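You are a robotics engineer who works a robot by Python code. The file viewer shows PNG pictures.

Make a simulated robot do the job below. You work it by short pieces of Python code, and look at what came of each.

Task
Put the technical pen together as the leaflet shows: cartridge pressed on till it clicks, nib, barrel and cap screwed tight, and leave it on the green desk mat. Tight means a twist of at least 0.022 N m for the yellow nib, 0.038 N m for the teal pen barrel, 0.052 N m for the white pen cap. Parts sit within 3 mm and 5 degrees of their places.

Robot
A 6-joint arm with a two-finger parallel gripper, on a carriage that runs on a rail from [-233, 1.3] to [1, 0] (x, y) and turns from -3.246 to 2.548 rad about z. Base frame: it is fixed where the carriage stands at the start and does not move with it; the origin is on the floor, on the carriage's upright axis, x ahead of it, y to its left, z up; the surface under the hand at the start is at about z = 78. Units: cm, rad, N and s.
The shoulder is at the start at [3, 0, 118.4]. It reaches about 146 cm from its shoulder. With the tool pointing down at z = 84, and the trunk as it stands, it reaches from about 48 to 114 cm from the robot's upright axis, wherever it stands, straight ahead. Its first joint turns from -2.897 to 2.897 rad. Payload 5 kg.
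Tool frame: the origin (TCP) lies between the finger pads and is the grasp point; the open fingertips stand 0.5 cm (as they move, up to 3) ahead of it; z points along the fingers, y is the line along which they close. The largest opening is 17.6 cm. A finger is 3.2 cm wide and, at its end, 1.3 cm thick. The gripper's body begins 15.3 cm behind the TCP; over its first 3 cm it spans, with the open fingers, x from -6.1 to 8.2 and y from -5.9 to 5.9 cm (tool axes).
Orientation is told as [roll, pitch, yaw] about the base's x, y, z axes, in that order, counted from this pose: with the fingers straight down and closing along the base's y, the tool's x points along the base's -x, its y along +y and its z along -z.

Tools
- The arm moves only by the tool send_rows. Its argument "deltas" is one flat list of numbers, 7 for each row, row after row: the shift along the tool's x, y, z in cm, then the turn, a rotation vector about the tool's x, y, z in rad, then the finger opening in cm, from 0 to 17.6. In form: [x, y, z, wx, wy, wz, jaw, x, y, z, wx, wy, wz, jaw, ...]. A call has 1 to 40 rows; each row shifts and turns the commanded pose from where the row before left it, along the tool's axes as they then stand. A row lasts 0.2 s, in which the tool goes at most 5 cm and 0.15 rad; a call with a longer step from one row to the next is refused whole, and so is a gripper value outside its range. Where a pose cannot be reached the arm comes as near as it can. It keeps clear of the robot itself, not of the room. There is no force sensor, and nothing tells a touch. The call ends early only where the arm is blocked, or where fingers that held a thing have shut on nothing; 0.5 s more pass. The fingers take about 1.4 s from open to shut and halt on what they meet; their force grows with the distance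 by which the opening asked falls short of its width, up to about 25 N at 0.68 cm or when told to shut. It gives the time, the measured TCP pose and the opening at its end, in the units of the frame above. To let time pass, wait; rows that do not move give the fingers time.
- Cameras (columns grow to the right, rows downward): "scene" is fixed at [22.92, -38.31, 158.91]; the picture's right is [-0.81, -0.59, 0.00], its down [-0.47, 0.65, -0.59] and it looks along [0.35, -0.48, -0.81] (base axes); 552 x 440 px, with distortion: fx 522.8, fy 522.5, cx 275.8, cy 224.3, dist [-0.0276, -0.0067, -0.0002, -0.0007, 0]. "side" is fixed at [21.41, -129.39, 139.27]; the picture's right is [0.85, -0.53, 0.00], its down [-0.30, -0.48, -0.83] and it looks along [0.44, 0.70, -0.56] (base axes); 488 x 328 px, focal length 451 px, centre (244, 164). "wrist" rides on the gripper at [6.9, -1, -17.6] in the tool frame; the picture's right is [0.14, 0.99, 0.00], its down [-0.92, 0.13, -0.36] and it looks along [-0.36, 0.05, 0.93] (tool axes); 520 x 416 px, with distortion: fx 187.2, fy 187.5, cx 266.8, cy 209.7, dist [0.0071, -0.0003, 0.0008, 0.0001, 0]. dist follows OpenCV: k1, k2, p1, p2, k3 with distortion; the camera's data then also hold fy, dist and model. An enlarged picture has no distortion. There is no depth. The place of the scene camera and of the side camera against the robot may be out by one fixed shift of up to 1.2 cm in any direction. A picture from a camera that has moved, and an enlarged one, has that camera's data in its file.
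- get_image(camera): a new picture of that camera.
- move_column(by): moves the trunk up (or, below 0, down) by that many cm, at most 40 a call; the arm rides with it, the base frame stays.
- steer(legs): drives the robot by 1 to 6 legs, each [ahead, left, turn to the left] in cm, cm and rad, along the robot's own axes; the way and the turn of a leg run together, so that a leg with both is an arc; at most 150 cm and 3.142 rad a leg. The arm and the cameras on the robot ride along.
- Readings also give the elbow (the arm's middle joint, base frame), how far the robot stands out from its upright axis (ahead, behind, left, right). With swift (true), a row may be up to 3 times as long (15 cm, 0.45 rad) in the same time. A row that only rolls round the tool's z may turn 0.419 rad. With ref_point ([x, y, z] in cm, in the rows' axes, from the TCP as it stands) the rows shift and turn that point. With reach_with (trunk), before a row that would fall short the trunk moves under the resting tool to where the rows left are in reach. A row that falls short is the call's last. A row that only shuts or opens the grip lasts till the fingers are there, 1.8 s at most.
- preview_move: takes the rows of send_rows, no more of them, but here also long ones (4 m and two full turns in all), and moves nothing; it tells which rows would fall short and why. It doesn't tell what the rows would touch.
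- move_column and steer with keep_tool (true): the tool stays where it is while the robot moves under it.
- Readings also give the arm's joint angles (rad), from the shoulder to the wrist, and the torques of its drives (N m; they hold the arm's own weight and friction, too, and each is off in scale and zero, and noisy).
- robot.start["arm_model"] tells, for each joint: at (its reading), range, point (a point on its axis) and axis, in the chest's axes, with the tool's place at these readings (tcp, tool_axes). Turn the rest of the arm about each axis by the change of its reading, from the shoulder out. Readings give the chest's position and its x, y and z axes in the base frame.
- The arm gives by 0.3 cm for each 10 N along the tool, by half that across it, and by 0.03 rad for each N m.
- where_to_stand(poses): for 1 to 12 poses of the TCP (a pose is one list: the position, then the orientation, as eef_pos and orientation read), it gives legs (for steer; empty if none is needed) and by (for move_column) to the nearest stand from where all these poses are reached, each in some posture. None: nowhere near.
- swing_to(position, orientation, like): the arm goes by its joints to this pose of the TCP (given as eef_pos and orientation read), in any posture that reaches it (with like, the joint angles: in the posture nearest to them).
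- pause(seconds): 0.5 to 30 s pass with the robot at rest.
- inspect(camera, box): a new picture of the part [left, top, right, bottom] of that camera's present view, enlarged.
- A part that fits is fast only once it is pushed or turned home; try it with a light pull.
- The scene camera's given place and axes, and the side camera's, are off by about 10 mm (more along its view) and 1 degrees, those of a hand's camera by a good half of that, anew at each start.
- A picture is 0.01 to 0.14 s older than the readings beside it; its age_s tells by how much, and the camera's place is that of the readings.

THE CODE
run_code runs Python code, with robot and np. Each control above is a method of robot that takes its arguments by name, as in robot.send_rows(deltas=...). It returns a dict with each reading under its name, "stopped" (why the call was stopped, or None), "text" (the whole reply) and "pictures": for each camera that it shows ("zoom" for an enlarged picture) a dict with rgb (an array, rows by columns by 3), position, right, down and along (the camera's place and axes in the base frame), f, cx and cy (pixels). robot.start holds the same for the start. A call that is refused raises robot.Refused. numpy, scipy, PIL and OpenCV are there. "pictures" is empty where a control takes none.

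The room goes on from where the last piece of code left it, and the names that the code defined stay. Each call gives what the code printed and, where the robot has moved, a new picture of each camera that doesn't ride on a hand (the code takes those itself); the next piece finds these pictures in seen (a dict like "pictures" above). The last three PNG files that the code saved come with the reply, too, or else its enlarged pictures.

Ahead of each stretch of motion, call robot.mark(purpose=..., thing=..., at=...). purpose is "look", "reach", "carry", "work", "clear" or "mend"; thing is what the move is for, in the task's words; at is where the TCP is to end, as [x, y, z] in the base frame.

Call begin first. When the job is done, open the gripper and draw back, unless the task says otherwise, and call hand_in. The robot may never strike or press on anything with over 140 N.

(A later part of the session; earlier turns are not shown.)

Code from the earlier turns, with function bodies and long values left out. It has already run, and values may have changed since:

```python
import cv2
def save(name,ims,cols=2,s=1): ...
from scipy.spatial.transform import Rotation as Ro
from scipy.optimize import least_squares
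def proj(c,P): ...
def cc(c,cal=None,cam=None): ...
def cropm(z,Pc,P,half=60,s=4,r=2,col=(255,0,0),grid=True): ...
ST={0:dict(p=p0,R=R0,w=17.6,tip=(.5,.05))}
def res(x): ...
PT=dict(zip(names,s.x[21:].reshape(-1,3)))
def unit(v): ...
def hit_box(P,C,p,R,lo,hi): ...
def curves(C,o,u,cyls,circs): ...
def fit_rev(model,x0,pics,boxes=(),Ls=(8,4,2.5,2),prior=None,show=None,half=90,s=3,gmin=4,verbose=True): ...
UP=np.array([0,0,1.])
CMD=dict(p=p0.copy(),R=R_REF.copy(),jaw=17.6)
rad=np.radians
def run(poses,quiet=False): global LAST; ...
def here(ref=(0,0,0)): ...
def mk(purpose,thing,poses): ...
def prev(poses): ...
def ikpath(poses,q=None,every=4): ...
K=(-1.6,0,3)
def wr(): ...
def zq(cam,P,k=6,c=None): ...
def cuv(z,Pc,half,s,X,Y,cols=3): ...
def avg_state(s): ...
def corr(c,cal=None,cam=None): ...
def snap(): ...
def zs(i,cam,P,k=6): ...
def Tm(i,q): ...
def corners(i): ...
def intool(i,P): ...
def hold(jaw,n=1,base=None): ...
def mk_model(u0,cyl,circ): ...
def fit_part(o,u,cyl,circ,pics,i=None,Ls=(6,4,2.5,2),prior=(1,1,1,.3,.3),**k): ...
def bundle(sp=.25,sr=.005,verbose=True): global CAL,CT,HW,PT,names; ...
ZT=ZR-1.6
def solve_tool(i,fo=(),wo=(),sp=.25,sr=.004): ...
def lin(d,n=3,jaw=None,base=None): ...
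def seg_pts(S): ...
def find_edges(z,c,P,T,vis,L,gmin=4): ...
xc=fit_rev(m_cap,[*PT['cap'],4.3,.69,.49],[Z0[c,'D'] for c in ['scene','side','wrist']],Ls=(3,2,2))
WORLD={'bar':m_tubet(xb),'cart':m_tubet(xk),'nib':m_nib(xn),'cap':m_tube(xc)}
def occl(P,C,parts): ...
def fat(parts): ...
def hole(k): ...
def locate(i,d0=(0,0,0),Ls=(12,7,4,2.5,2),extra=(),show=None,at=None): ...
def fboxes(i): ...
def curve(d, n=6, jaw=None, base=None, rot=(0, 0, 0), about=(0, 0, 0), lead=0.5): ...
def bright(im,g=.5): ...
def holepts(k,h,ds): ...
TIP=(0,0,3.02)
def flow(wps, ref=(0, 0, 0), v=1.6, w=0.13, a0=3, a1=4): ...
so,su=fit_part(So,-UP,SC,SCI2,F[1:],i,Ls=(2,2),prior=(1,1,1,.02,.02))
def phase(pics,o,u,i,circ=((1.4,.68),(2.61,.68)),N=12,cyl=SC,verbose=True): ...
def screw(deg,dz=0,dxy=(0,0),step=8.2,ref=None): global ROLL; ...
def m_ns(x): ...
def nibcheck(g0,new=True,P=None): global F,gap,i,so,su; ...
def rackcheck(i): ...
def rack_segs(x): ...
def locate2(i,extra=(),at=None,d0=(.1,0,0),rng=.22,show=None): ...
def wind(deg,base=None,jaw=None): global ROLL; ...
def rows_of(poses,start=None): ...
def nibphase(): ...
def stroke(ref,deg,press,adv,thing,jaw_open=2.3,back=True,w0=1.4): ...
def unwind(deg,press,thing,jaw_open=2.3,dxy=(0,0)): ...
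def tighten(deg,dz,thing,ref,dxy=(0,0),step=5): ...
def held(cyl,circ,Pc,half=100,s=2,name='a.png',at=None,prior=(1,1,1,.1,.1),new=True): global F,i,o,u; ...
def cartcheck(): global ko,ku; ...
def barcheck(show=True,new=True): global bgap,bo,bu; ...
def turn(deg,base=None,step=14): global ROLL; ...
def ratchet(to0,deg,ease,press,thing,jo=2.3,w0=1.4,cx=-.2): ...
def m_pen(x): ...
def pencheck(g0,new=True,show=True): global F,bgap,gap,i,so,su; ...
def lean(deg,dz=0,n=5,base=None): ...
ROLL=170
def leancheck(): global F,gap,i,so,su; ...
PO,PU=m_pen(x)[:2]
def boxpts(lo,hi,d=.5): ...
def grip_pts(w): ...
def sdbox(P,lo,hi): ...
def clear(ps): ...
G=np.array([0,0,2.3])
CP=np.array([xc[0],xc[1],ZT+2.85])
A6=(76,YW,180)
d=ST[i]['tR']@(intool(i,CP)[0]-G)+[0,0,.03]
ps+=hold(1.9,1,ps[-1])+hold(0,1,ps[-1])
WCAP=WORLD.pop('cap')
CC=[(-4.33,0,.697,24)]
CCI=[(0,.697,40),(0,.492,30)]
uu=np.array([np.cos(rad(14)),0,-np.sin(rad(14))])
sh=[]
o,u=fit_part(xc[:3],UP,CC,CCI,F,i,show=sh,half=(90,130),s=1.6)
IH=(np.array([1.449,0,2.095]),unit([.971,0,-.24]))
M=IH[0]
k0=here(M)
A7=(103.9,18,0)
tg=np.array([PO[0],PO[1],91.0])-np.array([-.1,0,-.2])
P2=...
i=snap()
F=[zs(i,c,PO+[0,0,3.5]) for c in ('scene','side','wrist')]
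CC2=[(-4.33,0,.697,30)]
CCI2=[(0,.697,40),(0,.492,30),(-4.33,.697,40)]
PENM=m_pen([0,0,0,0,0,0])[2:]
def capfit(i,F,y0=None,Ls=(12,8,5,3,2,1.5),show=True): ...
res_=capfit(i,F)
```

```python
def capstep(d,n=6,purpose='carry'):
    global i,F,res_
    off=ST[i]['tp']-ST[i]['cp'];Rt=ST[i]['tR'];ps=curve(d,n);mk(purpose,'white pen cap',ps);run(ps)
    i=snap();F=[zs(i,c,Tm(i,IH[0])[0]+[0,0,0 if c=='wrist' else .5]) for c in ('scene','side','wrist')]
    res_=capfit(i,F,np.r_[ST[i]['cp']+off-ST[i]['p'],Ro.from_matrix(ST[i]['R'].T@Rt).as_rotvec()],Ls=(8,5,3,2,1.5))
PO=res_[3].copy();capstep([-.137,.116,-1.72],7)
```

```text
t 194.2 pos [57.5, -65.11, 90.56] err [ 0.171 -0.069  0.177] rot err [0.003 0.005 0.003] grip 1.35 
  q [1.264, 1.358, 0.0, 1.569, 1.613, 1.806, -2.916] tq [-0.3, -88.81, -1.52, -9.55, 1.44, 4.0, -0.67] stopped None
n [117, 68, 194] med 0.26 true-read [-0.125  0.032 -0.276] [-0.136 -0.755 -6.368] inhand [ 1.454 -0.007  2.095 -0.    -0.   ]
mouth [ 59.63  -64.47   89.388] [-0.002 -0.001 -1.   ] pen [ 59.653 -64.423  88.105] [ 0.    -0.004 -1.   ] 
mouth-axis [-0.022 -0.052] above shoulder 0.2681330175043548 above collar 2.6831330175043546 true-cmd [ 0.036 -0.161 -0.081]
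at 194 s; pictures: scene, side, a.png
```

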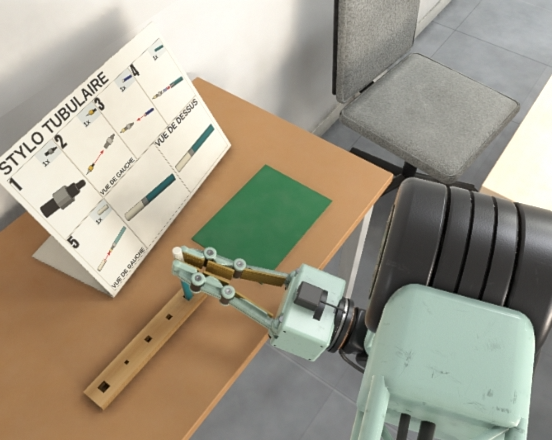

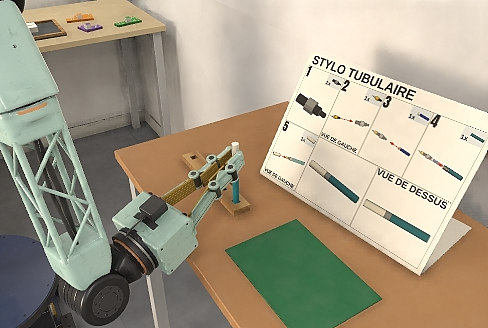

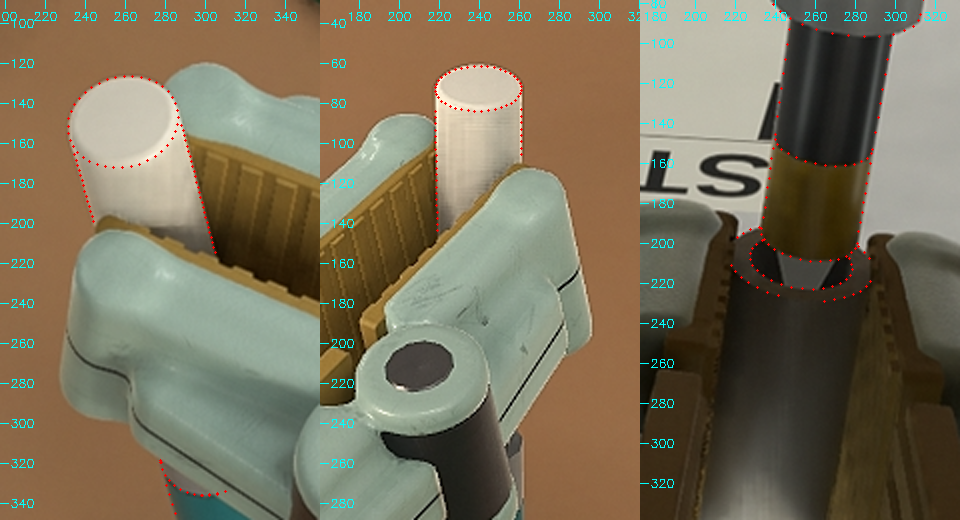

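```python
capstep([.013,.052,-.52],6)
```

```text
t 195.7 pos [57.5, -64.9, 90.21] err [0.158 0.089 0.347] rot err [ 0.005 -0.003  0.002] grip 1.35 
  q [1.264, 1.367, 0.0, 1.564, 1.614, 1.813, -2.92] tq [-1.71, -80.44, -1.14, -8.83, 0.38, -0.35, -1.02] stopped None
n [109, 68, 180] med 0.27 true-read [-0.064 -0.057 -0.263] [-0.092 -0.825 -5.47 ] inhand [ 1.451 -0.008  2.096 -0.    -0.   ]
mouth [ 59.66  -64.385  89.049] [ 0.004  0.002 -1.   ] pen [ 59.662 -64.353  88.08 ] [ 0.001 -0.01  -1.   ] 
mouth-axis [-0.002 -0.042] above shoulder -0.04660388335031418 above collar 2.3683961166496856 true-cmd [ 0.046 -0.129  0.079]
at 196 s; pictures: scene, side, a.png
```

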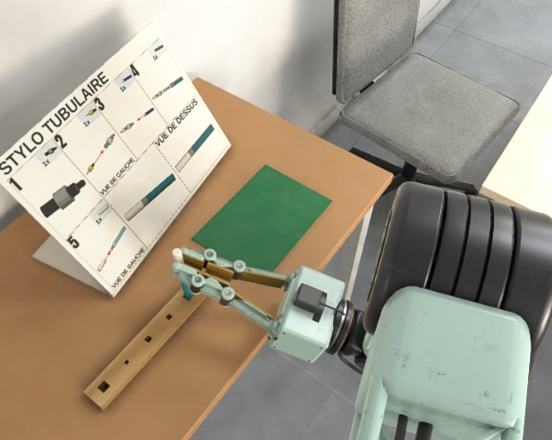

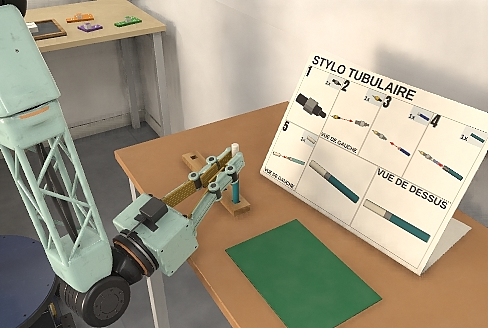

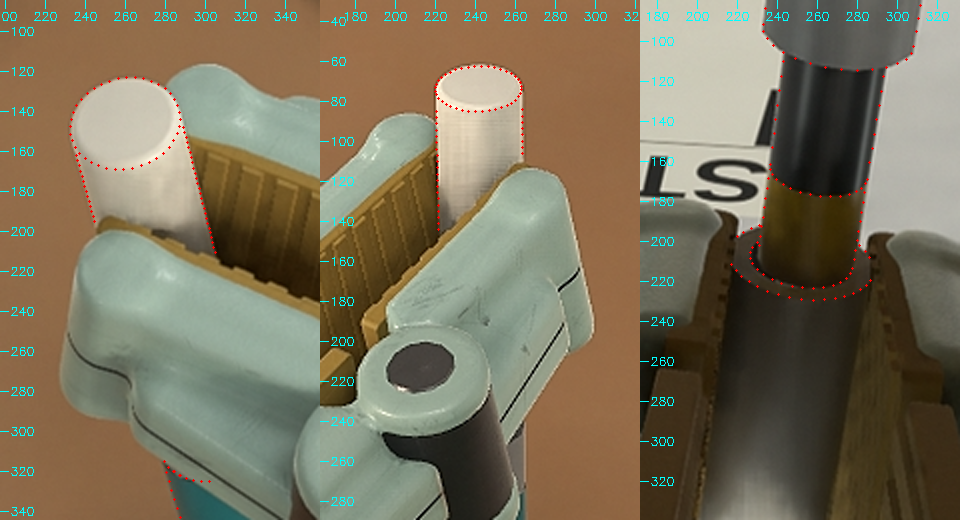

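```python
capstep([0,0,.3],3,'mend')
```

```text
t 196.4 pos [57.47, -65.11, 90.3] err [ 0.128 -0.121  0.137] rot err [0.003 0.005 0.001] grip 1.35 
  q [1.265, 1.363, 0.0, 1.567, 1.613, 1.806, -2.918] tq [-1.05, -88.6, -1.89, -9.2, 1.25, 3.01, -0.87] stopped None
n [114, 68, 178] med 0.28 true-read [-0.14  -0.066 -0.304] [-0.079 -1.636 -4.34 ] inhand [ 1.452 -0.009  2.096 -0.     0.   ]
mouth [ 59.558 -64.48   89.096] [-0.002  0.001 -1.   ] pen [ 59.592 -64.42   88.114] [ 0.005 -0.004 -1.   ] 
mouth-axis [-0.03  -0.064] above shoulder -0.03325122939574432 above collar 2.3817487706042555 true-cmd [-0.05  -0.223 -0.157]
at 196 s; pictures: scene, side, a.png
```

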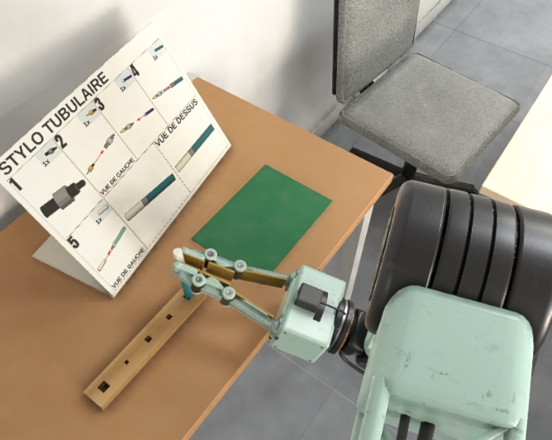

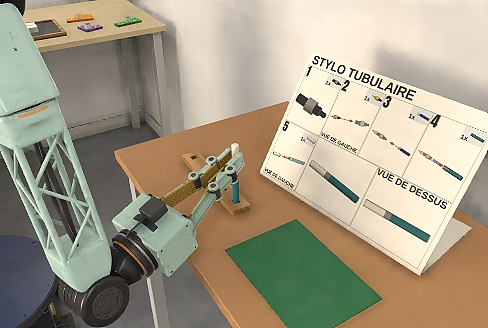

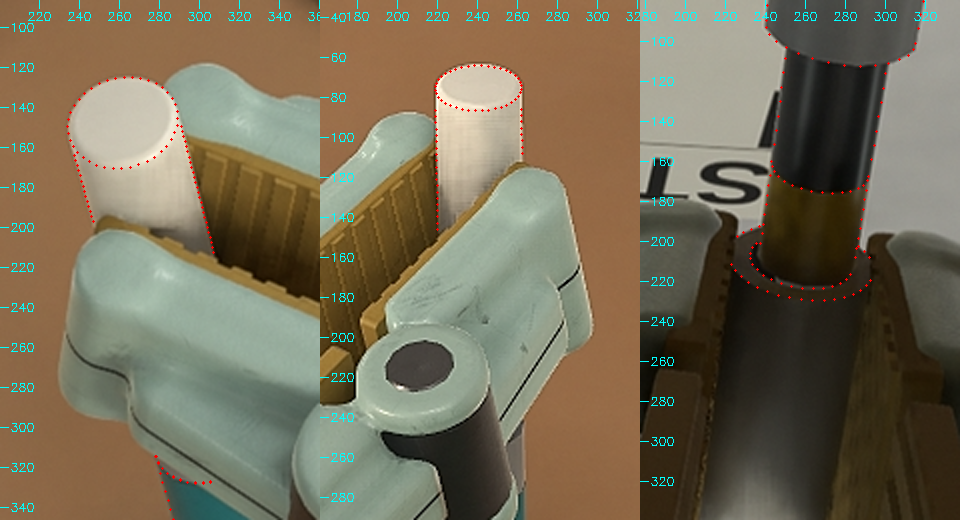

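```python
capstep([.06,.075,.25],3,'mend')
```

```text
t 197.3 pos [57.56, -65.0, 90.49] err [ 0.158 -0.086  0.077] rot err [0.003 0.006 0.   ] grip 1.35 
  q [1.264, 1.358, 0.0, 1.571, 1.613, 1.805, -2.918] tq [-1.31, -87.22, -2.46, -7.8, 1.28, 4.05, -0.82] stopped None
n [111, 68, 192] med 0.27 true-read [-0.116 -0.091 -0.287] [-0.1   -2.165 -6.348] inhand [ 1.455 -0.005  2.098 -0.001  0.   ]
mouth [ 59.671 -64.414  89.311] [-0.003 -0.    -1.   ] pen [ 59.635 -64.438  88.117] [ 0.001 -0.002 -1.   ] 
mouth-axis [0.037 0.022] above shoulder 0.17875824540817642 above collar 2.5937582454081762 true-cmd [ 0.001 -0.233 -0.188]
at 197 s; pictures: scene, side, a.png
```

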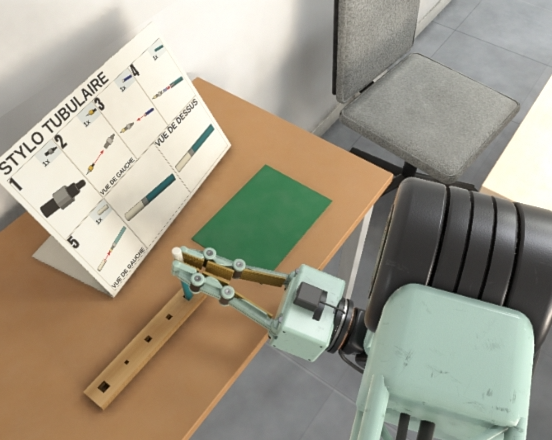

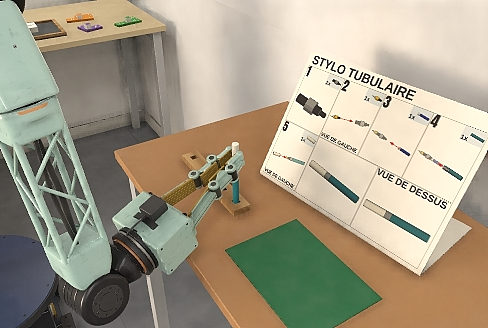

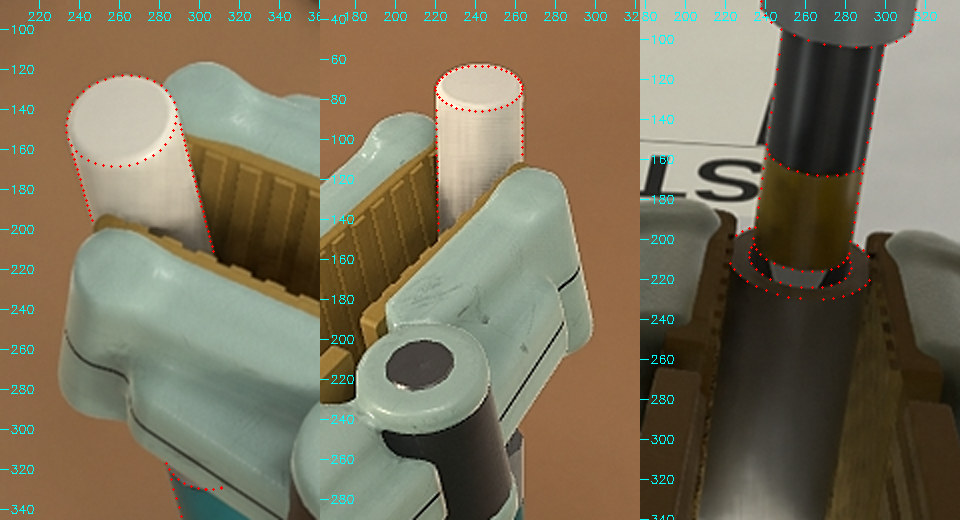

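```python
capstep([-.03,-.008,-.24],4,'carry')
```

```text
t 198.2 pos [57.59, -65.08, 90.41] err [ 0.218 -0.158  0.237] rot err [0.003 0.006 0.   ] grip 1.35 
  q [1.264, 1.361, 0.0, 1.569, 1.613, 1.805, -2.918] tq [-0.1, -88.21, -3.27, -11.17, 1.52, 4.14, -0.63] stopped None
n [109, 68, 197] med 0.27 true-read [-0.178  0.02  -0.292] [-0.131 -2.476 -4.877] inhand [ 1.456 -0.006  2.1   -0.001  0.   ]
mouth [ 59.658 -64.404  89.171] [-0.003 -0.    -1.   ] pen [ 59.637 -64.438  88.118] [ 0.001 -0.002 -1.   ] 
mouth-axis [0.022 0.031] above shoulder 0.03772684086294542 above collar 2.4527268408629452 true-cmd [ 0.016 -0.216 -0.088]
at 198 s; pictures: scene, side, a.png
```

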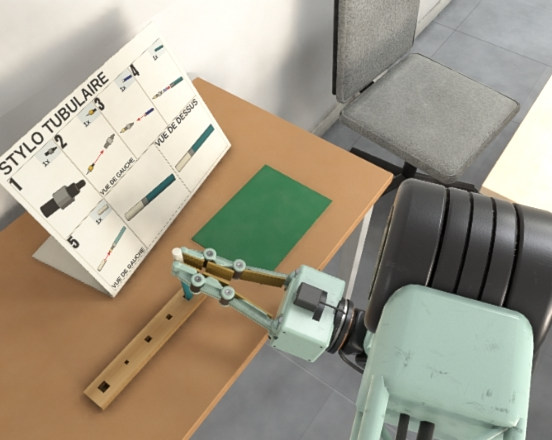

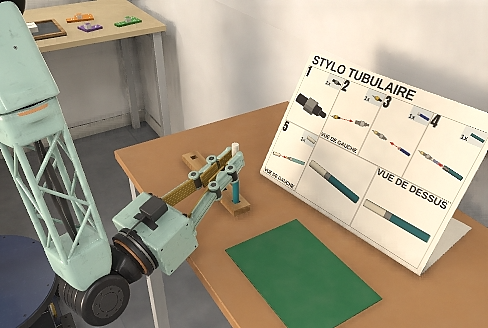

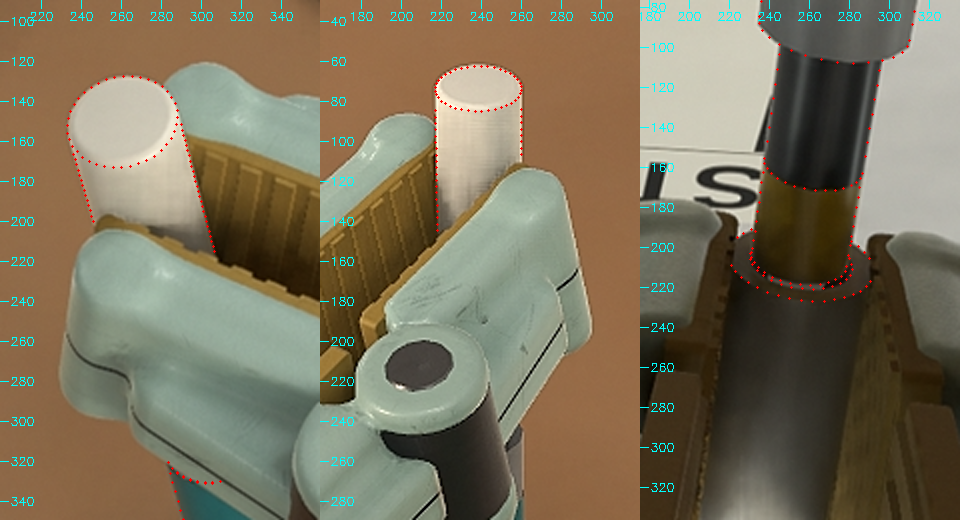

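```python
def capgo(ps,purpose='carry'):
    global i,F,res_
    off=ST[i]['tp']-ST[i]['cp'];Rt=ST[i]['tR'];mk(purpose,'white pen cap',ps);run(ps)
    i=snap();F=[zs(i,c,Tm(i,IH[0])[0]+[0,0,0 if c=='wrist' else .5]) for c in ('scene','side','wrist')]
    res_=capfit(i,F,np.r_[ST[i]['cp']+off-ST[i]['p'],Ro.from_matrix(ST[i]['R'].T@Rt).as_rotvec()],Ls=(8,5,3,2,1.5))
ps=lin([-.022,-.032,0],1);ps+=lin([0,0,-.3],5,base=ps[-1]);capgo(ps)
```

```text
t 199.7 pos [57.58, -65.1, 90.05] err [ 0.23  -0.146  0.177] rot err [ 0.003  0.005 -0.001] grip 1.35 
  q [1.264, 1.367, 0.0, 1.564, 1.613, 1.806, -2.92] tq [-2.61, -89.3, -1.86, -11.83, 1.45, 4.1, -0.86] stopped None
n [94, 68, 179] med 0.23 true-read [-0.175  0.064 -0.267] [-0.118 -0.479 -3.376] inhand [ 1.452 -0.009  2.097 -0.001 -0.   ]
mouth [ 59.643 -64.397  88.831] [-0.004  0.002 -1.   ] pen [ 59.623 -64.431  88.115] [ 0.002 -0.001 -1.   ] 
mouth-axis [0.021 0.033] above shoulder -0.2988588588473384 above collar 2.1161411411526614 true-cmd [ 0.026 -0.173 -0.13 ]
at 200 s; pictures: scene, side, a.png
```

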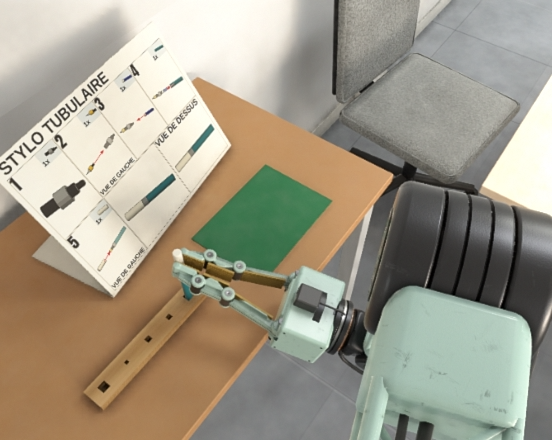

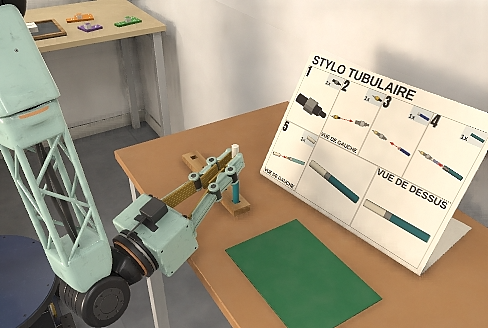

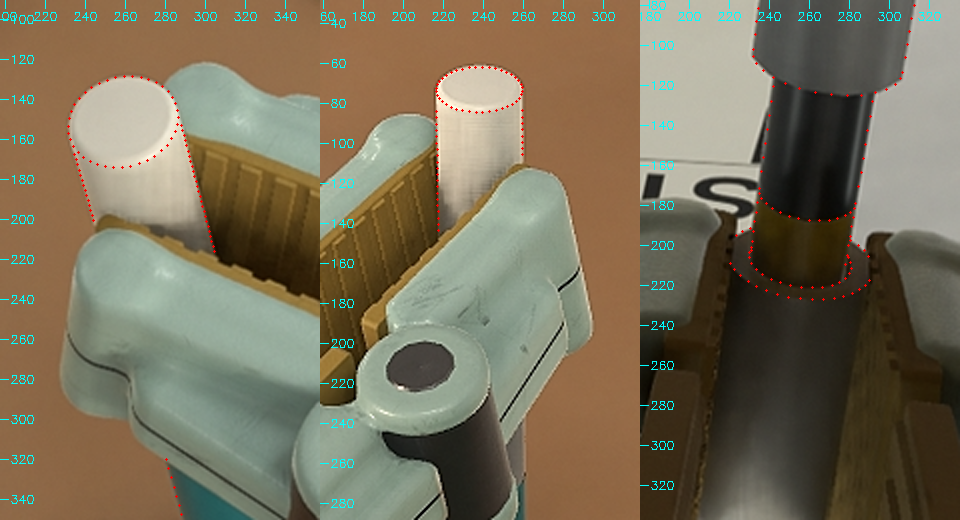

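```python
clear([(ST[i]['tp']+[0,0,-1.65],ST[i]['tR'],0)])
ps=lin([-.01,-.02,-1.62],8);ps+=hold(0,1,ps[-1])+hold(1.8,1,ps[-1])+hold(3.0,1,ps[-1]);mk('carry','white pen cap',ps);run(ps)
def m_full(x):
    g=x[5];return np.array(x[:3]),unit([x[3],x[4],-1]),[(1.4,2.61,.68,6),(2.62,7.5,.686,16),(0,1.4,.457,1),(1.4-g-4.33,1.4-g,.697,20)],[(1.4,.68,30),(2.61,.68,40),(1.4-g,.697,40),(1.4-g-4.33,.697,40)]
def fullcheck(g0,P=None,U=-UP,Ls=(6,4,2,1.2),name='a.png',new=True):
    global i,F,so,su,cgap
    P=PO if P is None else P
    if new: i=snap();F=[zs(i,c,P-[0,0,.5]) for c in ('scene','side')]
    sh=[];x=fit_rev(m_full,[*P,-U[0]/U[2],-U[1]/U[2],g0],F,fboxes(i),Ls,(1,1,.05,.1,.1,.2),verbose=False);so,su=m_full(x)[:2];cgap=x[5]
    print('pen',so,su,'cap gap',cgap);phase(F,so,su,i,cyl=m_full(x)[2]);print('ROLL',ROLL)
    save(name,[cropm(z,so+1.4*su,None,(45,60),3.5) for z in F]+[cropm(F[1],so,None,(110,140),1.5)],3)
fullcheck(.35)
```

```text
1 {'desk': (0.99, 0), 'rack': (6.47, 0), 'pen': (-0.16, 0), 'leaf': (14.02, 0)}
t 202.4 pos [57.57, -65.04, 88.46] err [ 0.23  -0.066  0.207] rot err [0.003 0.005 0.001] grip 2.96 
  q [1.264, 1.391, 0.0, 1.543, 1.611, 1.806, -2.923] tq [0.86, -89.91, -1.6, -8.59, 1.48, 4.04, -0.81] stopped None
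pen [ 59.646 -64.436  88.113] [ 0.001 -0.002 -1.   ] cap gap 0.3064029095803052
phase []
ROLL 206
at 202 s; pictures: scene, side, a.png
```

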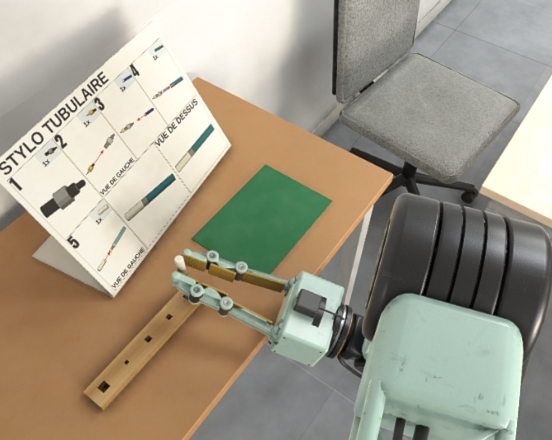

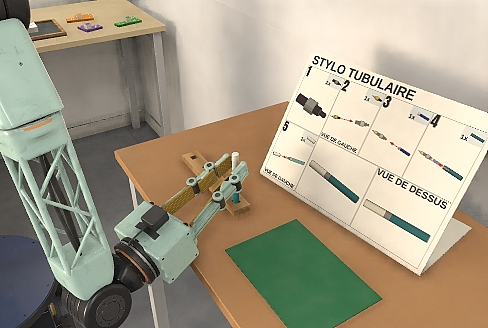

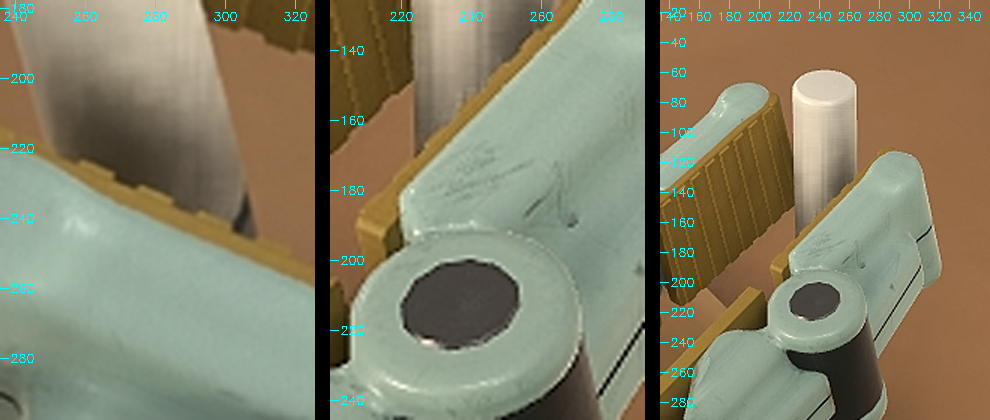

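```python
k0=here(TIP);OFF=np.array([.22,-.11,-.04]);tg=np.array([so[0],so[1],88.7])-OFF;B1=(0,0,-115)
P3=flow([(0,k0,A7,3.0),(.16,k0+[-.8,-.25,4.2],(96,18,0),3.4),(.5,[tg[0],tg[1],95],(45,10,-45),3.4),(.8,tg+[0,0,4],(2,0,-110),3.4),(1,tg,B1,2.8)],TIP,v=1.2,w=.11,a0=3,a1=4)
clear(P3[:-6]);ikpath(P3,every=3)
prev(P3[1::2])
```

```text
27 {'desk': (1.04, 0), 'rack': (6.83, 0), 'pen': (0.33, 0), 'leaf': (14.14, 0)}
0 [ 57.299 -64.987  88.451] [ 1.267  1.389  0.     1.55   1.61   1.808 -2.933]
3 [ 56.708 -65.17   91.303] [ 1.28   1.319  0.     1.605  1.588  1.753 -2.92 ]
6 [ 56.464 -65.209  94.151] [ 1.289  1.156  0.     1.718  1.538  1.515 -2.958]
9 [ 56.603 -65.065  95.475] [ 1.267  1.015  0.     1.804  1.51   1.262 -3.098]
12 [ 56.895 -64.885  96.448] [ 1.218  0.895  0.     1.853  1.459  1.018 -3.208]
15 [ 57.312 -64.701  97.124] [ 1.148  0.803  0.     1.861  1.331  0.789 -3.242]
18 [ 57.792 -64.54   97.355] [ 1.068  0.751  0.     1.833  1.076  0.616 -3.176]
21 [ 58.315 -64.418  97.237] [ 0.989  0.736  0.     1.775  0.674  0.545 -2.99 ]
24 [ 58.868 -64.346  96.794] [ 0.915  0.754  0.     1.688  0.267  0.606 -2.819]
27 [ 59.352 -64.326  95.281] [ 0.859  0.804  0.     1.597  0.028  0.725 -2.825]
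30 [ 59.424 -64.326  92.348] [ 0.851  0.841  0.     1.589  0.001  0.711 -2.857]
32 [ 59.426 -64.326  91.76 ] [ 0.851  0.848  0.     1.59  -0.     0.704 -2.858]
would fall short: row 5, 6, 7, 8, 9, 10 (row 5: joint 6 at its end (1 is at the shoulder); short by 0.6 cm and 0.157 rad; another posture of the arm reaches the last pose; with reach_with the robot looks for a place from which the rows are in reach)
at 202 s; pictures: scene, side
```

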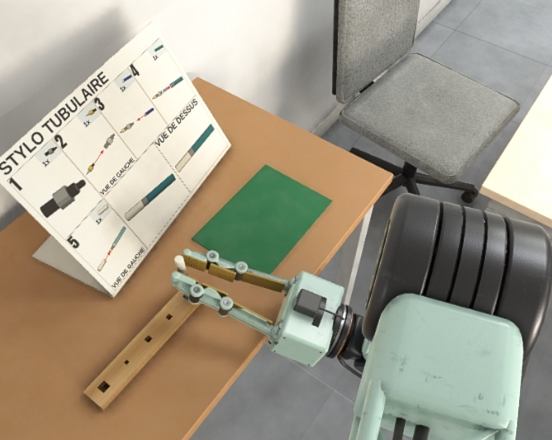

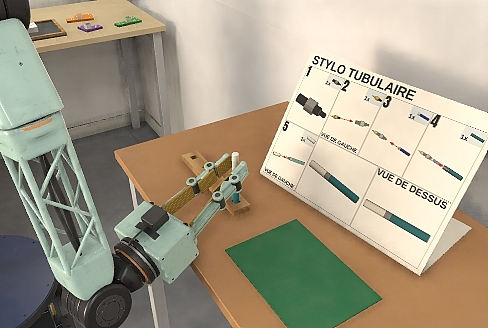

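```python
P3=flow([(0,k0,A7,3.0),(.16,k0+[-.8,-.25,4.2],(96,18,0),3.4),(.48,[tg[0],tg[1],95],(45,12,-18),3.4),(.8,tg+[0,0,4],(2,0,-108),3.4),(1,tg,B1,2.8)],TIP,v=1.2,w=.11,a0=3,a1=4)
r=robot.preview_move(deltas=[float(v) for v in rows_of(P3).ravel()]);print(len(P3),r['text']);assert 'every row' in r['text']
mk('reach','white pen cap',P3);run(P3);ROLL=-115
fullcheck(.3);WORLD['pen']=m_full([*so,0,0,cgap]);locate2(i,at=[hole(.7),hole(2.5),hole(4)+[0,0,6]]);print('cap top in tool',intool(i,so-3.3*su))
```

```text
34 every row is in reach
t 209.5 pos [59.58, -64.23, 91.82] err [0.154 0.096 0.06 ] rot err [0.002 0.003 0.004] grip 2.81 
  q [0.85, 0.848, 0.0, 1.587, 0.002, 0.71, -2.862] tq [-0.48, -84.61, -3.38, -23.68, 0.64, -0.43, -0.83] stopped None
pen [ 59.638 -64.437  88.135] [-0.001  0.002 -1.   ] cap gap 0.2955729109033739
phase [('scene', 5.3, 0.0091, 97), ('side', 6.3, 0.0067, 126)]
ROLL -115
locate n 542 med 0.31 true-read [ 0.087 -0.028  0.207] [-1.1 -0.3  0.9] true-cmd [ 0.2   -0.057  0.317]
cap top in tool [[0.062 0.009 0.642]]
at 210 s; pictures: scene, side, a.png
```

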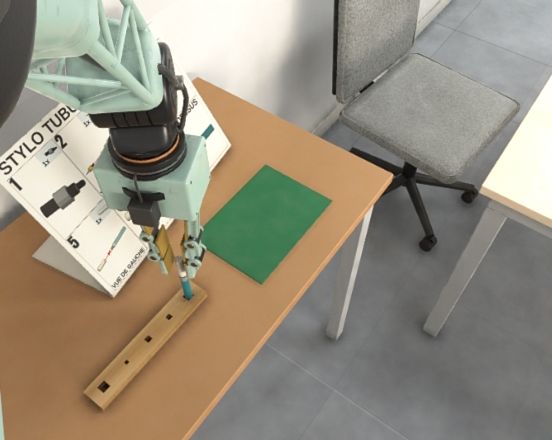

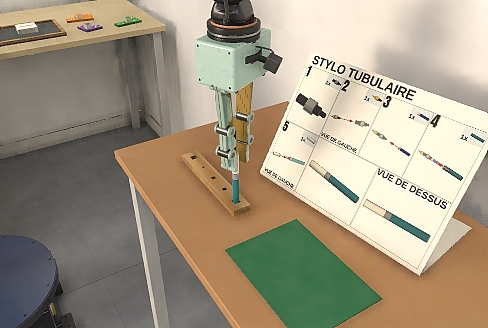

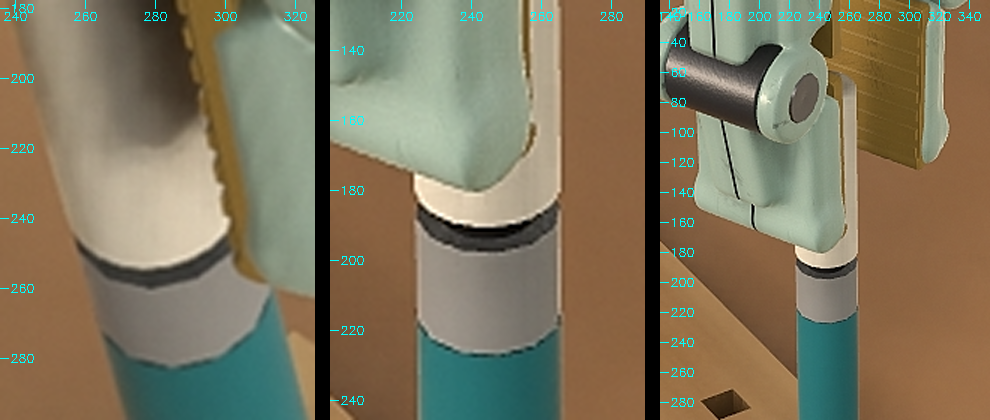

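```python
del WORLD['pen']
ps=hold(1.9,1)+hold(0,1);ps+=lin([-.04,0,-.36],1,base=ps[-1]);ps+=turn(315,ps[-1]);mk('work','white pen cap',ps);run(ps)
fullcheck(.2)
```

```text
t 216.4 pos [59.57, -64.34, 91.66] err [ 0.184 -0.014  0.26 ] rot err [-0.001  0.001  0.004] grip 1.32 
  q [0.85, 0.85, 0.0, 1.585, 0.0, 0.709, 2.637] tq [-1.21, -79.58, -1.06, -19.86, 0.59, 0.09, -0.65] stopped None
pen [ 59.798 -64.445  88.111] [-0.017  0.005 -1.   ] cap gap 0.1741744676133358
phase [('scene', 26.7, 0.0084, 91), ('side', 26.8, 0.0081, 128)]
ROLL 200
at 216 s; pictures: scene, side, a.png
```

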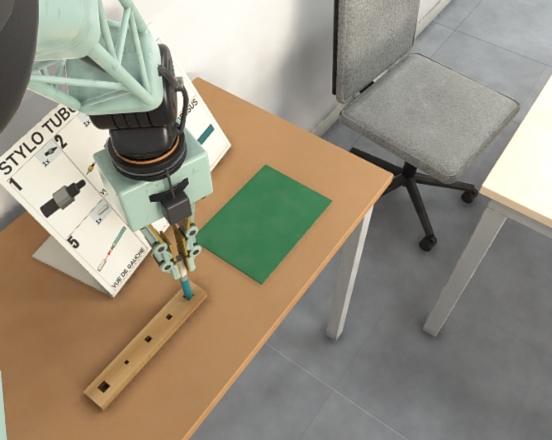

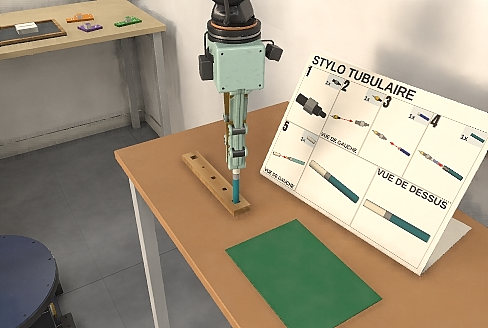

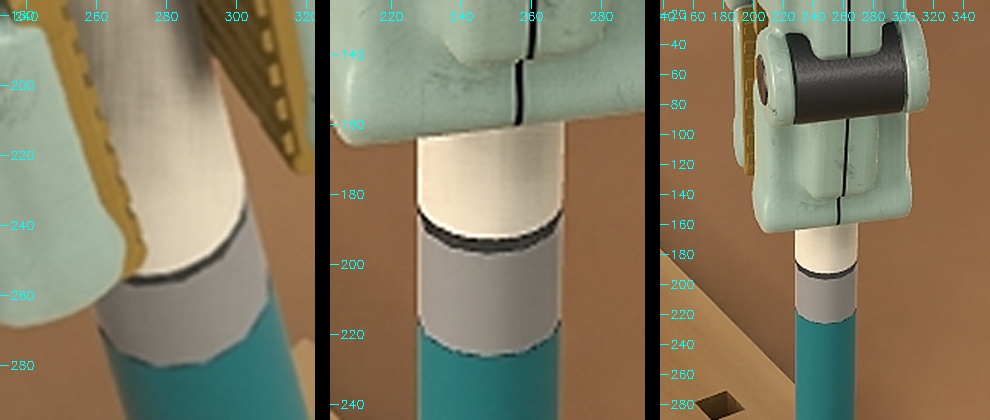

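```python
def ratchet(to0,deg,up,down,thing,jo=2.8,w0=1.9):
    ps=lin(up,1);ps+=hold(jo,1,ps[-1]);ps+=wind(to0-ROLL,ps[-1]);mk('work',thing,ps);run(ps,True)
    ps=hold(w0,1)+hold(0,1);ps+=lin(down,1,base=ps[-1]);ps+=turn(deg,ps[-1]);mk('work',thing,ps);run(ps)
ratchet(-115,315,[-.03,0,.22],[-.09,0,-.42],'white pen cap');fullcheck(.06)
```

```text
t 228.1 pos [59.52, -64.3, 91.7] err [0.254 0.026 0.5  ] rot err [ 0.001 -0.006  0.003] grip 1.35 
  q [0.853, 0.848, 0.0, 1.59, 0.009, 0.698, 2.627] tq [-2.88, -76.06, -2.54, -17.0, 0.21, -0.19, -0.79] stopped None
pen [ 59.576 -64.412  88.115] [ 0.005 -0.001 -1.   ] cap gap 0.037553339361744195
phase [('scene', 20.2, 0.0065, 88), ('side', 17.7, 0.0033, 117)]
ROLL 200
at 228 s; pictures: scene, side, a.png
```

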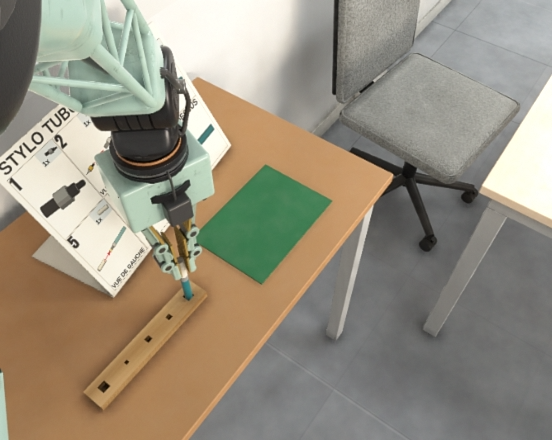

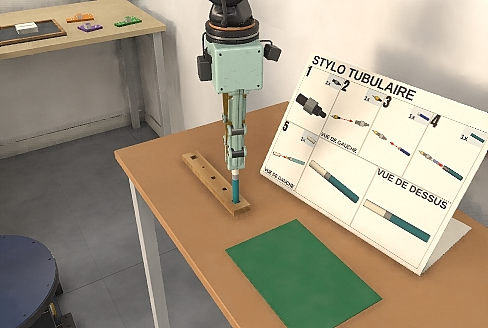

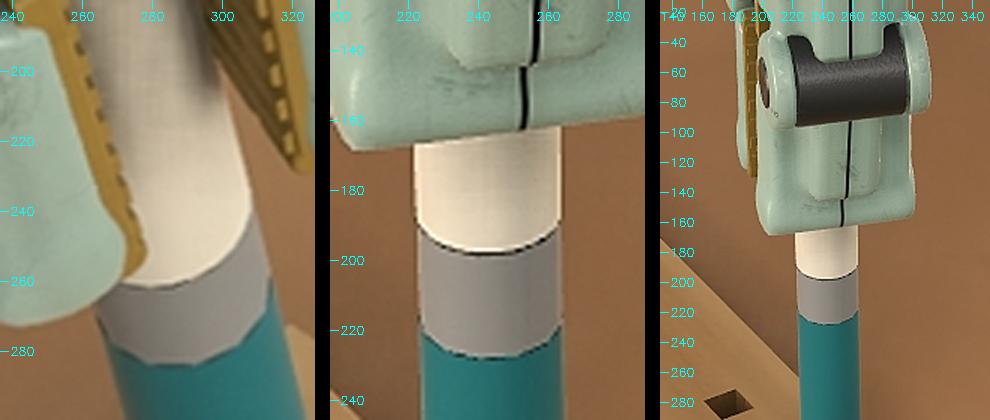

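```python
ratchet(-50,160,[.1,0,.38],[-.16,0,-.75],'white pen cap');fullcheck(.0)
```

```text
t 236.8 pos [59.48, -64.31, 91.61] err [0.274 0.016 0.78 ] rot err [ 0.002 -0.003  0.002] grip 1.34 
  q [0.852, 0.85, 0.0, 1.59, 0.007, 0.7, 1.059] tq [-3.89, -70.59, -2.28, -15.37, 0.28, 0.13, -0.85] stopped None
pen [ 59.512 -64.346  88.09 ] [ 0.012 -0.004 -1.   ] cap gap 0.002492062289398647
phase [('side', 29.5, 0.0093, 63)]
ROLL 110
at 237 s; pictures: scene, side, a.png
```

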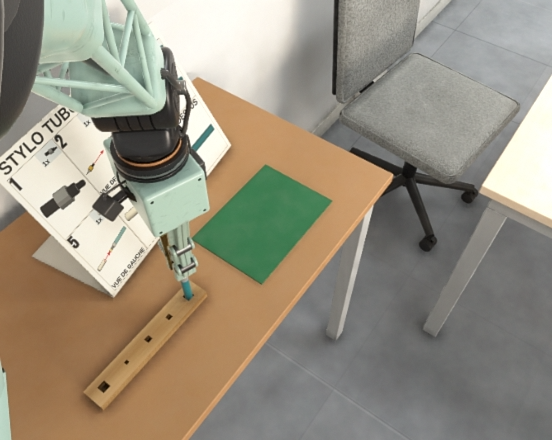

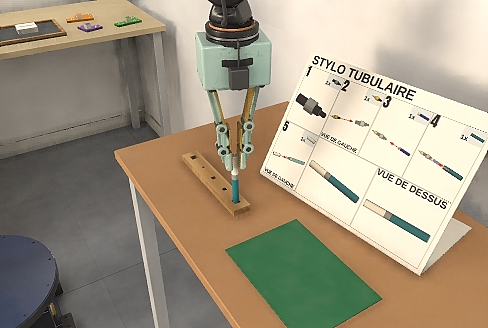

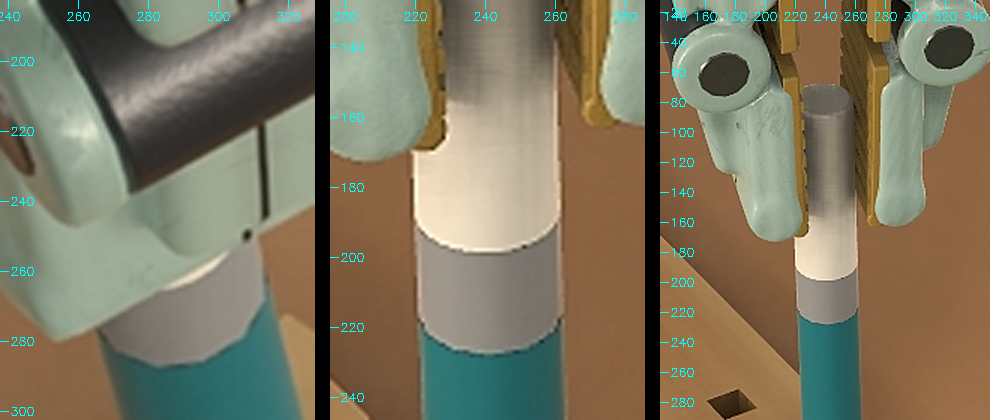

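```python
ps=lean(6.8,.05,6);ps=[(p+[.08*(k+1)/6,0,0],R,j) for k,(p,R,j) in enumerate(ps)];ps+=turn(75,ps[-1],step=7)
mk('work','white pen cap',ps);run(ps)
fullcheck(0,np.array([59.62,-64.35+9.9*np.sin(rad(6.8)),88.06]),CMD['R'][:,2]);rackcheck(i)
```

```text
t 240.9 pos [59.55, -62.86, 91.35] err [ 0.264 -0.028  0.549] rot err [-0.001 -0.003  0.011] grip 1.3 
  q [0.806, 0.813, 0.0, 1.698, -0.155, 0.55, 2.541] tq [0.49, -70.12, -2.06, -17.56, 0.23, -0.08, -0.97] stopped None
pen [ 59.613 -63.273  88.084] [-0.    -0.12  -0.993] cap gap 0.001361483763370445
phase [('scene', 5.3, 0.0108, 48), ('side', 4.1, 0.0121, 64)]
ROLL 185
rack shift [-0.001  0.008  0.   ]
at 241 s; pictures: scene, side, a.png
```

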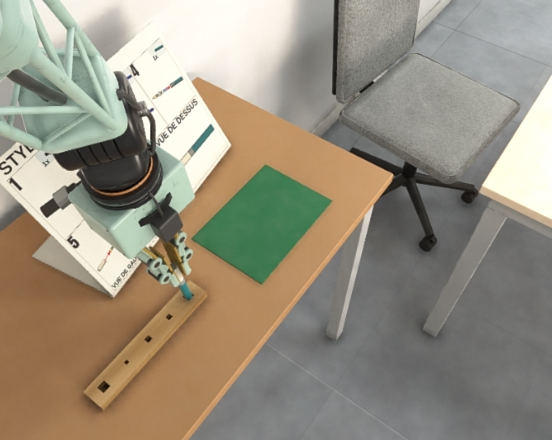

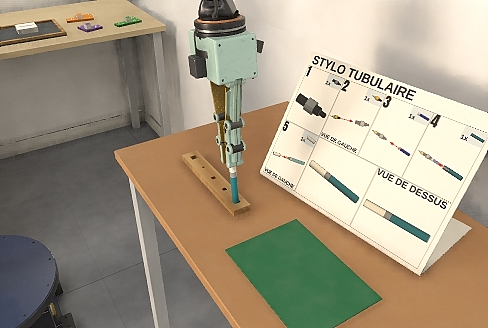

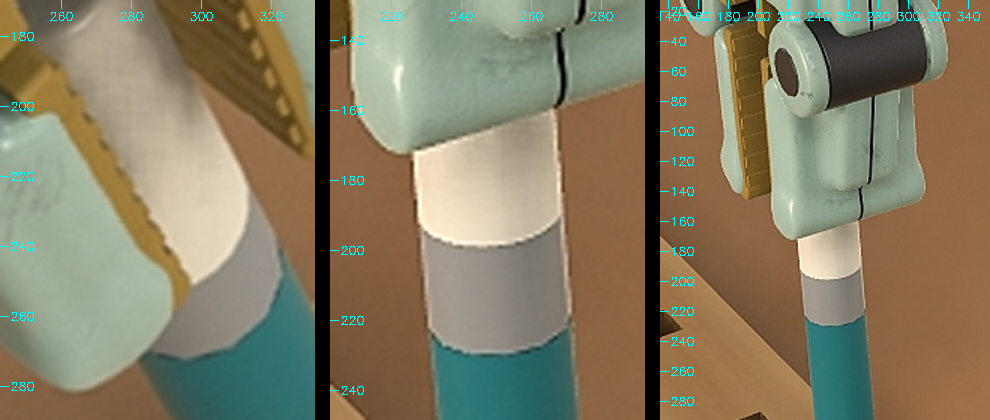

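```python
for k,P in ((i-2,[59.576,-64.412,88.115+.04]),(i-1,[59.512,-64.346,88.09]),(i,so)):
    s=ST[k];print(k,'pen origin in tool',(np.array(P)-s['p'])@s['R'],'read-cmd',(s['p']-s['cp'])@s['R'])
ims=[]
for k in (i-2,i-1,i):
    ims.append(cv2.resize(ST[k]['W']['rgb'][190:235,245:285],None,fx=9,fy=9,interpolation=cv2.INTER_CUBIC))
    pr=ST[k]['W']['rgb'][205:232,261:266].astype(float);d=pr[...,0].mean(1)-pr[...,2].mean(1);print(np.round(d).astype(int))
save('a.png',ims,3)
```

```text
49 pen origin in tool [ 0.029 -0.037  3.505] read-cmd [ 0.272  0.023 -0.458]
50 pen origin in tool [0.036 0.044 3.485] read-cmd [ 0.043  0.244 -0.744]
51 pen origin in tool [ 0.04  -0.065  3.301] read-cmd [ 0.285  0.157 -0.551]
[30 28 24 20 17 14 13 12 12 13 13 14 17 26 41 56 64 67 67 68 68 69 69 69 68 68 68]
[25 22 18 13  9  7  6  6  5  5  5  6 10 21 38 54 62 65 65 65 65 66 66 67 67 66 66]
[29 28 26 22 17 13 13 12 12 12 11 11 13 19 31 46 58 63 65 64 64 64 64 65 64 64 63]
at 241 s; pictures: a.png
```

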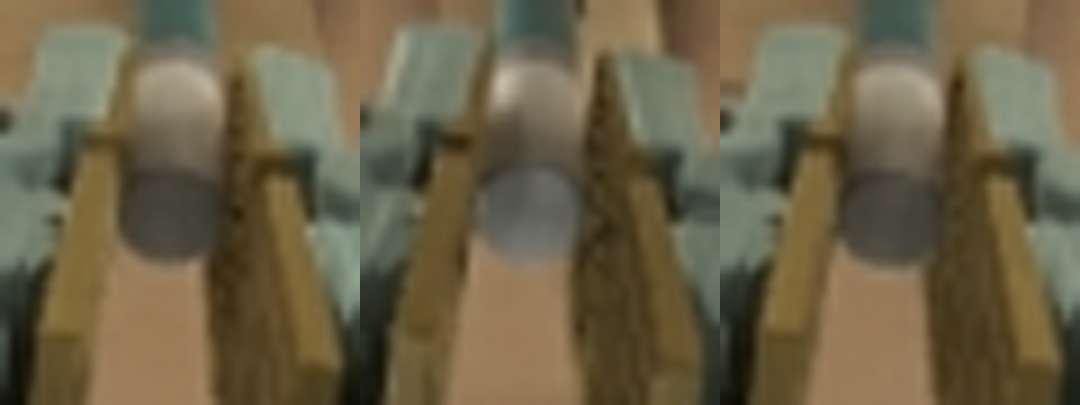

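```python
ps=lean(-6.8,.35,6);ps+=lin([.1,0,.2],1,base=ps[-1]);ps+=hold(2.6,1,ps[-1])
OFF=np.array([.23,-.08,0]);A8=(-4,0,180);kg=np.array([hole(4)[0]-.47,hole(4)[1],88.6])-OFF
p_,R_,_=ps[-1];k0=p_+R_@np.array(K);sv=dict(CMD);CMD['jaw']=2.6
ps+=flow([(0,k0,(0,0,185),2.6),(1,kg,A8,2.6)],K,v=.5,w=.04,a0=2,a1=2);CMD.update(sv)
mk('reach','technical pen',ps);run(ps)
fullcheck(0);WORLD['pen']=m_full([*so,0,0,0]);locate2(i,at=[hole(.7),hole(2.5),hole(4)+[0,0,6]]);del WORLD['pen']
print('cap in tool',intool(i,[so-3.0*su,so-.5*su]))
```

```text
t 244.5 pos [61.07, -64.28, 91.68] err [0.269 0.017 0.199] rot err [0.003 0.001 0.004] grip 2.62 
  q [0.817, 0.881, 0.0, 1.513, -0.068, 0.799, 2.37] tq [0.0, -84.43, -3.03, -23.66, 0.07, -0.48, -0.65] stopped None
pen [ 59.646 -64.406  88.139] [ 0.002  0.001 -1.   ] cap gap -0.0027214041263326377
phase [('scene', 4.0, 0.0111, 63), ('side', 3.0, 0.01, 64)]
ROLL 185
locate n 868 med 0.13 true-read [0.034 0.05  0.081] [-3.3  5.3 -0.4] true-cmd [ 0.237 -0.024  0.217]
cap in tool [[-1.357  0.082  0.649]
 [-1.19   0.083  3.144]]
at 245 s; pictures: scene, side, a.png
```

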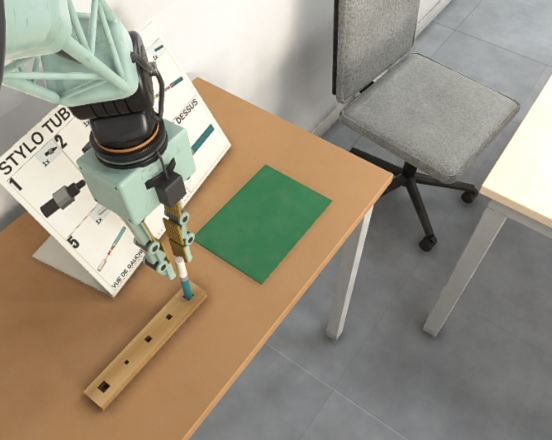

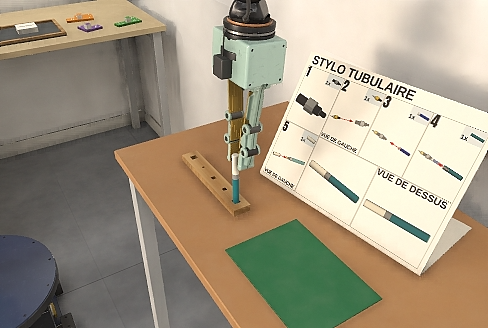

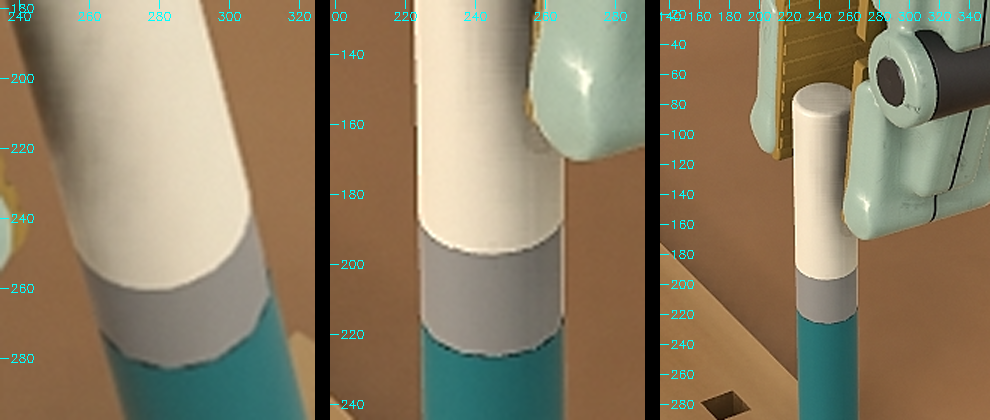

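```python
dt=np.array([-.14,.08,0]);IH=(intool(i,so)[0]-dt,su@ST[i]['tR']);E=IH[0]+9.92*IH[1];print(IH,E)
ps=lin(CMD['R']@dt,2);ps+=hold(1.9,1,ps[-1])+hold(0,1,ps[-1]);mk('reach','technical pen',ps);r=run(ps);assert 1.2<r['grip_width']<1.5
ZM=np.mean([PT[k][2] for k in ('m1','m2','m3','m4')]);print(ZM,[PT[k] for k in ('m1','m2','m3','m4')])
k0=here(E);A9=(86,0,180);tg=np.array([66,-86.5,ZM+.7+1.3])
P4=flow([(0,k0,A8,0),(.08,k0+[0,0,1.8],A8,0),(.085,k0+[0,0,1.9],A8,0),(.2,k0+[.2,-1.5,4],(0,0,180),0),(.55,[62.5,-76,83.5],(40,0,180),0),(.85,[65.6,-85.5,82],(80,0,180),0),(1,tg,A9,0)],E,v=1.3,w=.07,a0=6,a1=5)
clear(P4[10:]);r=robot.preview_move(deltas=[float(v) for v in rows_of(P4[1::2]).ravel()]);print(len(P4),r['text']);assert 'every row' in r['text']
mk('carry','technical pen to the green desk mat',P4);run(P4)
FC=[(1.4,2.61,.68,6),(2.62,9.85,.688,24),(-2.93,1.4,.697,14)];FCI=[(1.4,.69,30),(2.61,.685,40),(9.85,.688,30),(-2.93,.697,30)]
i=snap();Pc=Tm(i,IH[0]+4.5*IH[1]);F=[zs(i,c,Pc,5) for c in ('scene','side')]
sh=[];o,u=fit_part(Tm(i,IH[0])[0]+[-.15,0,-.25],ST[i]['R']@IH[1],FC,FCI,F,i,Ls=(14,8,4,2,2),show=sh,half=(230,150),s=1.2);print(o,u,'heights',o[2]-ZM,(o+9.9*u)[2]-ZM);save('a.png',sh)
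```

```text
(array([-1.017,  0.004,  3.643]), array([0.067, 0.001, 0.998])) [-0.353  0.01  13.54 ]
t 245.8 pos [60.83, -64.45, 91.58] err [ 0.169 -0.073  0.089] rot err [0.003 0.001 0.004] grip 1.35 
  q [0.819, 0.88, 0.0, 1.515, -0.068, 0.798, 2.368] tq [0.07, -86.06, -3.16, -23.26, -0.18, -0.3, -1.0] stopped None
78.11757547324127 [array([ 68.053, -74.39 ,  78.116]), array([ 51.191, -74.278,  78.117]), array([ 51.026, -98.166,  78.118]), array([ 67.888, -98.289,  78.118])]
23 {'desk': (1.74, 22), 'rack': (13.48, 3), 'pen': (4.16, 0), 'leaf': (17.66, 22)}
33 every row is in reach
t 252.7 pos [52.69, -86.33, 81.58] err [0.173 0.16  0.166] rot err [ 0.002  0.003 -0.005] grip 1.35 
  q [1.382, 1.396, 0.0, 1.332, 1.717, 1.426, 0.412] tq [-0.68, -96.55, -0.5, -18.55, 2.27, 4.23, -0.69] stopped None
[ 55.978 -86.338  80.081] [ 1.    -0.    -0.007] heights 1.963067257461006 1.8952392793665496
at 253 s; pictures: scene, side, a.png
```

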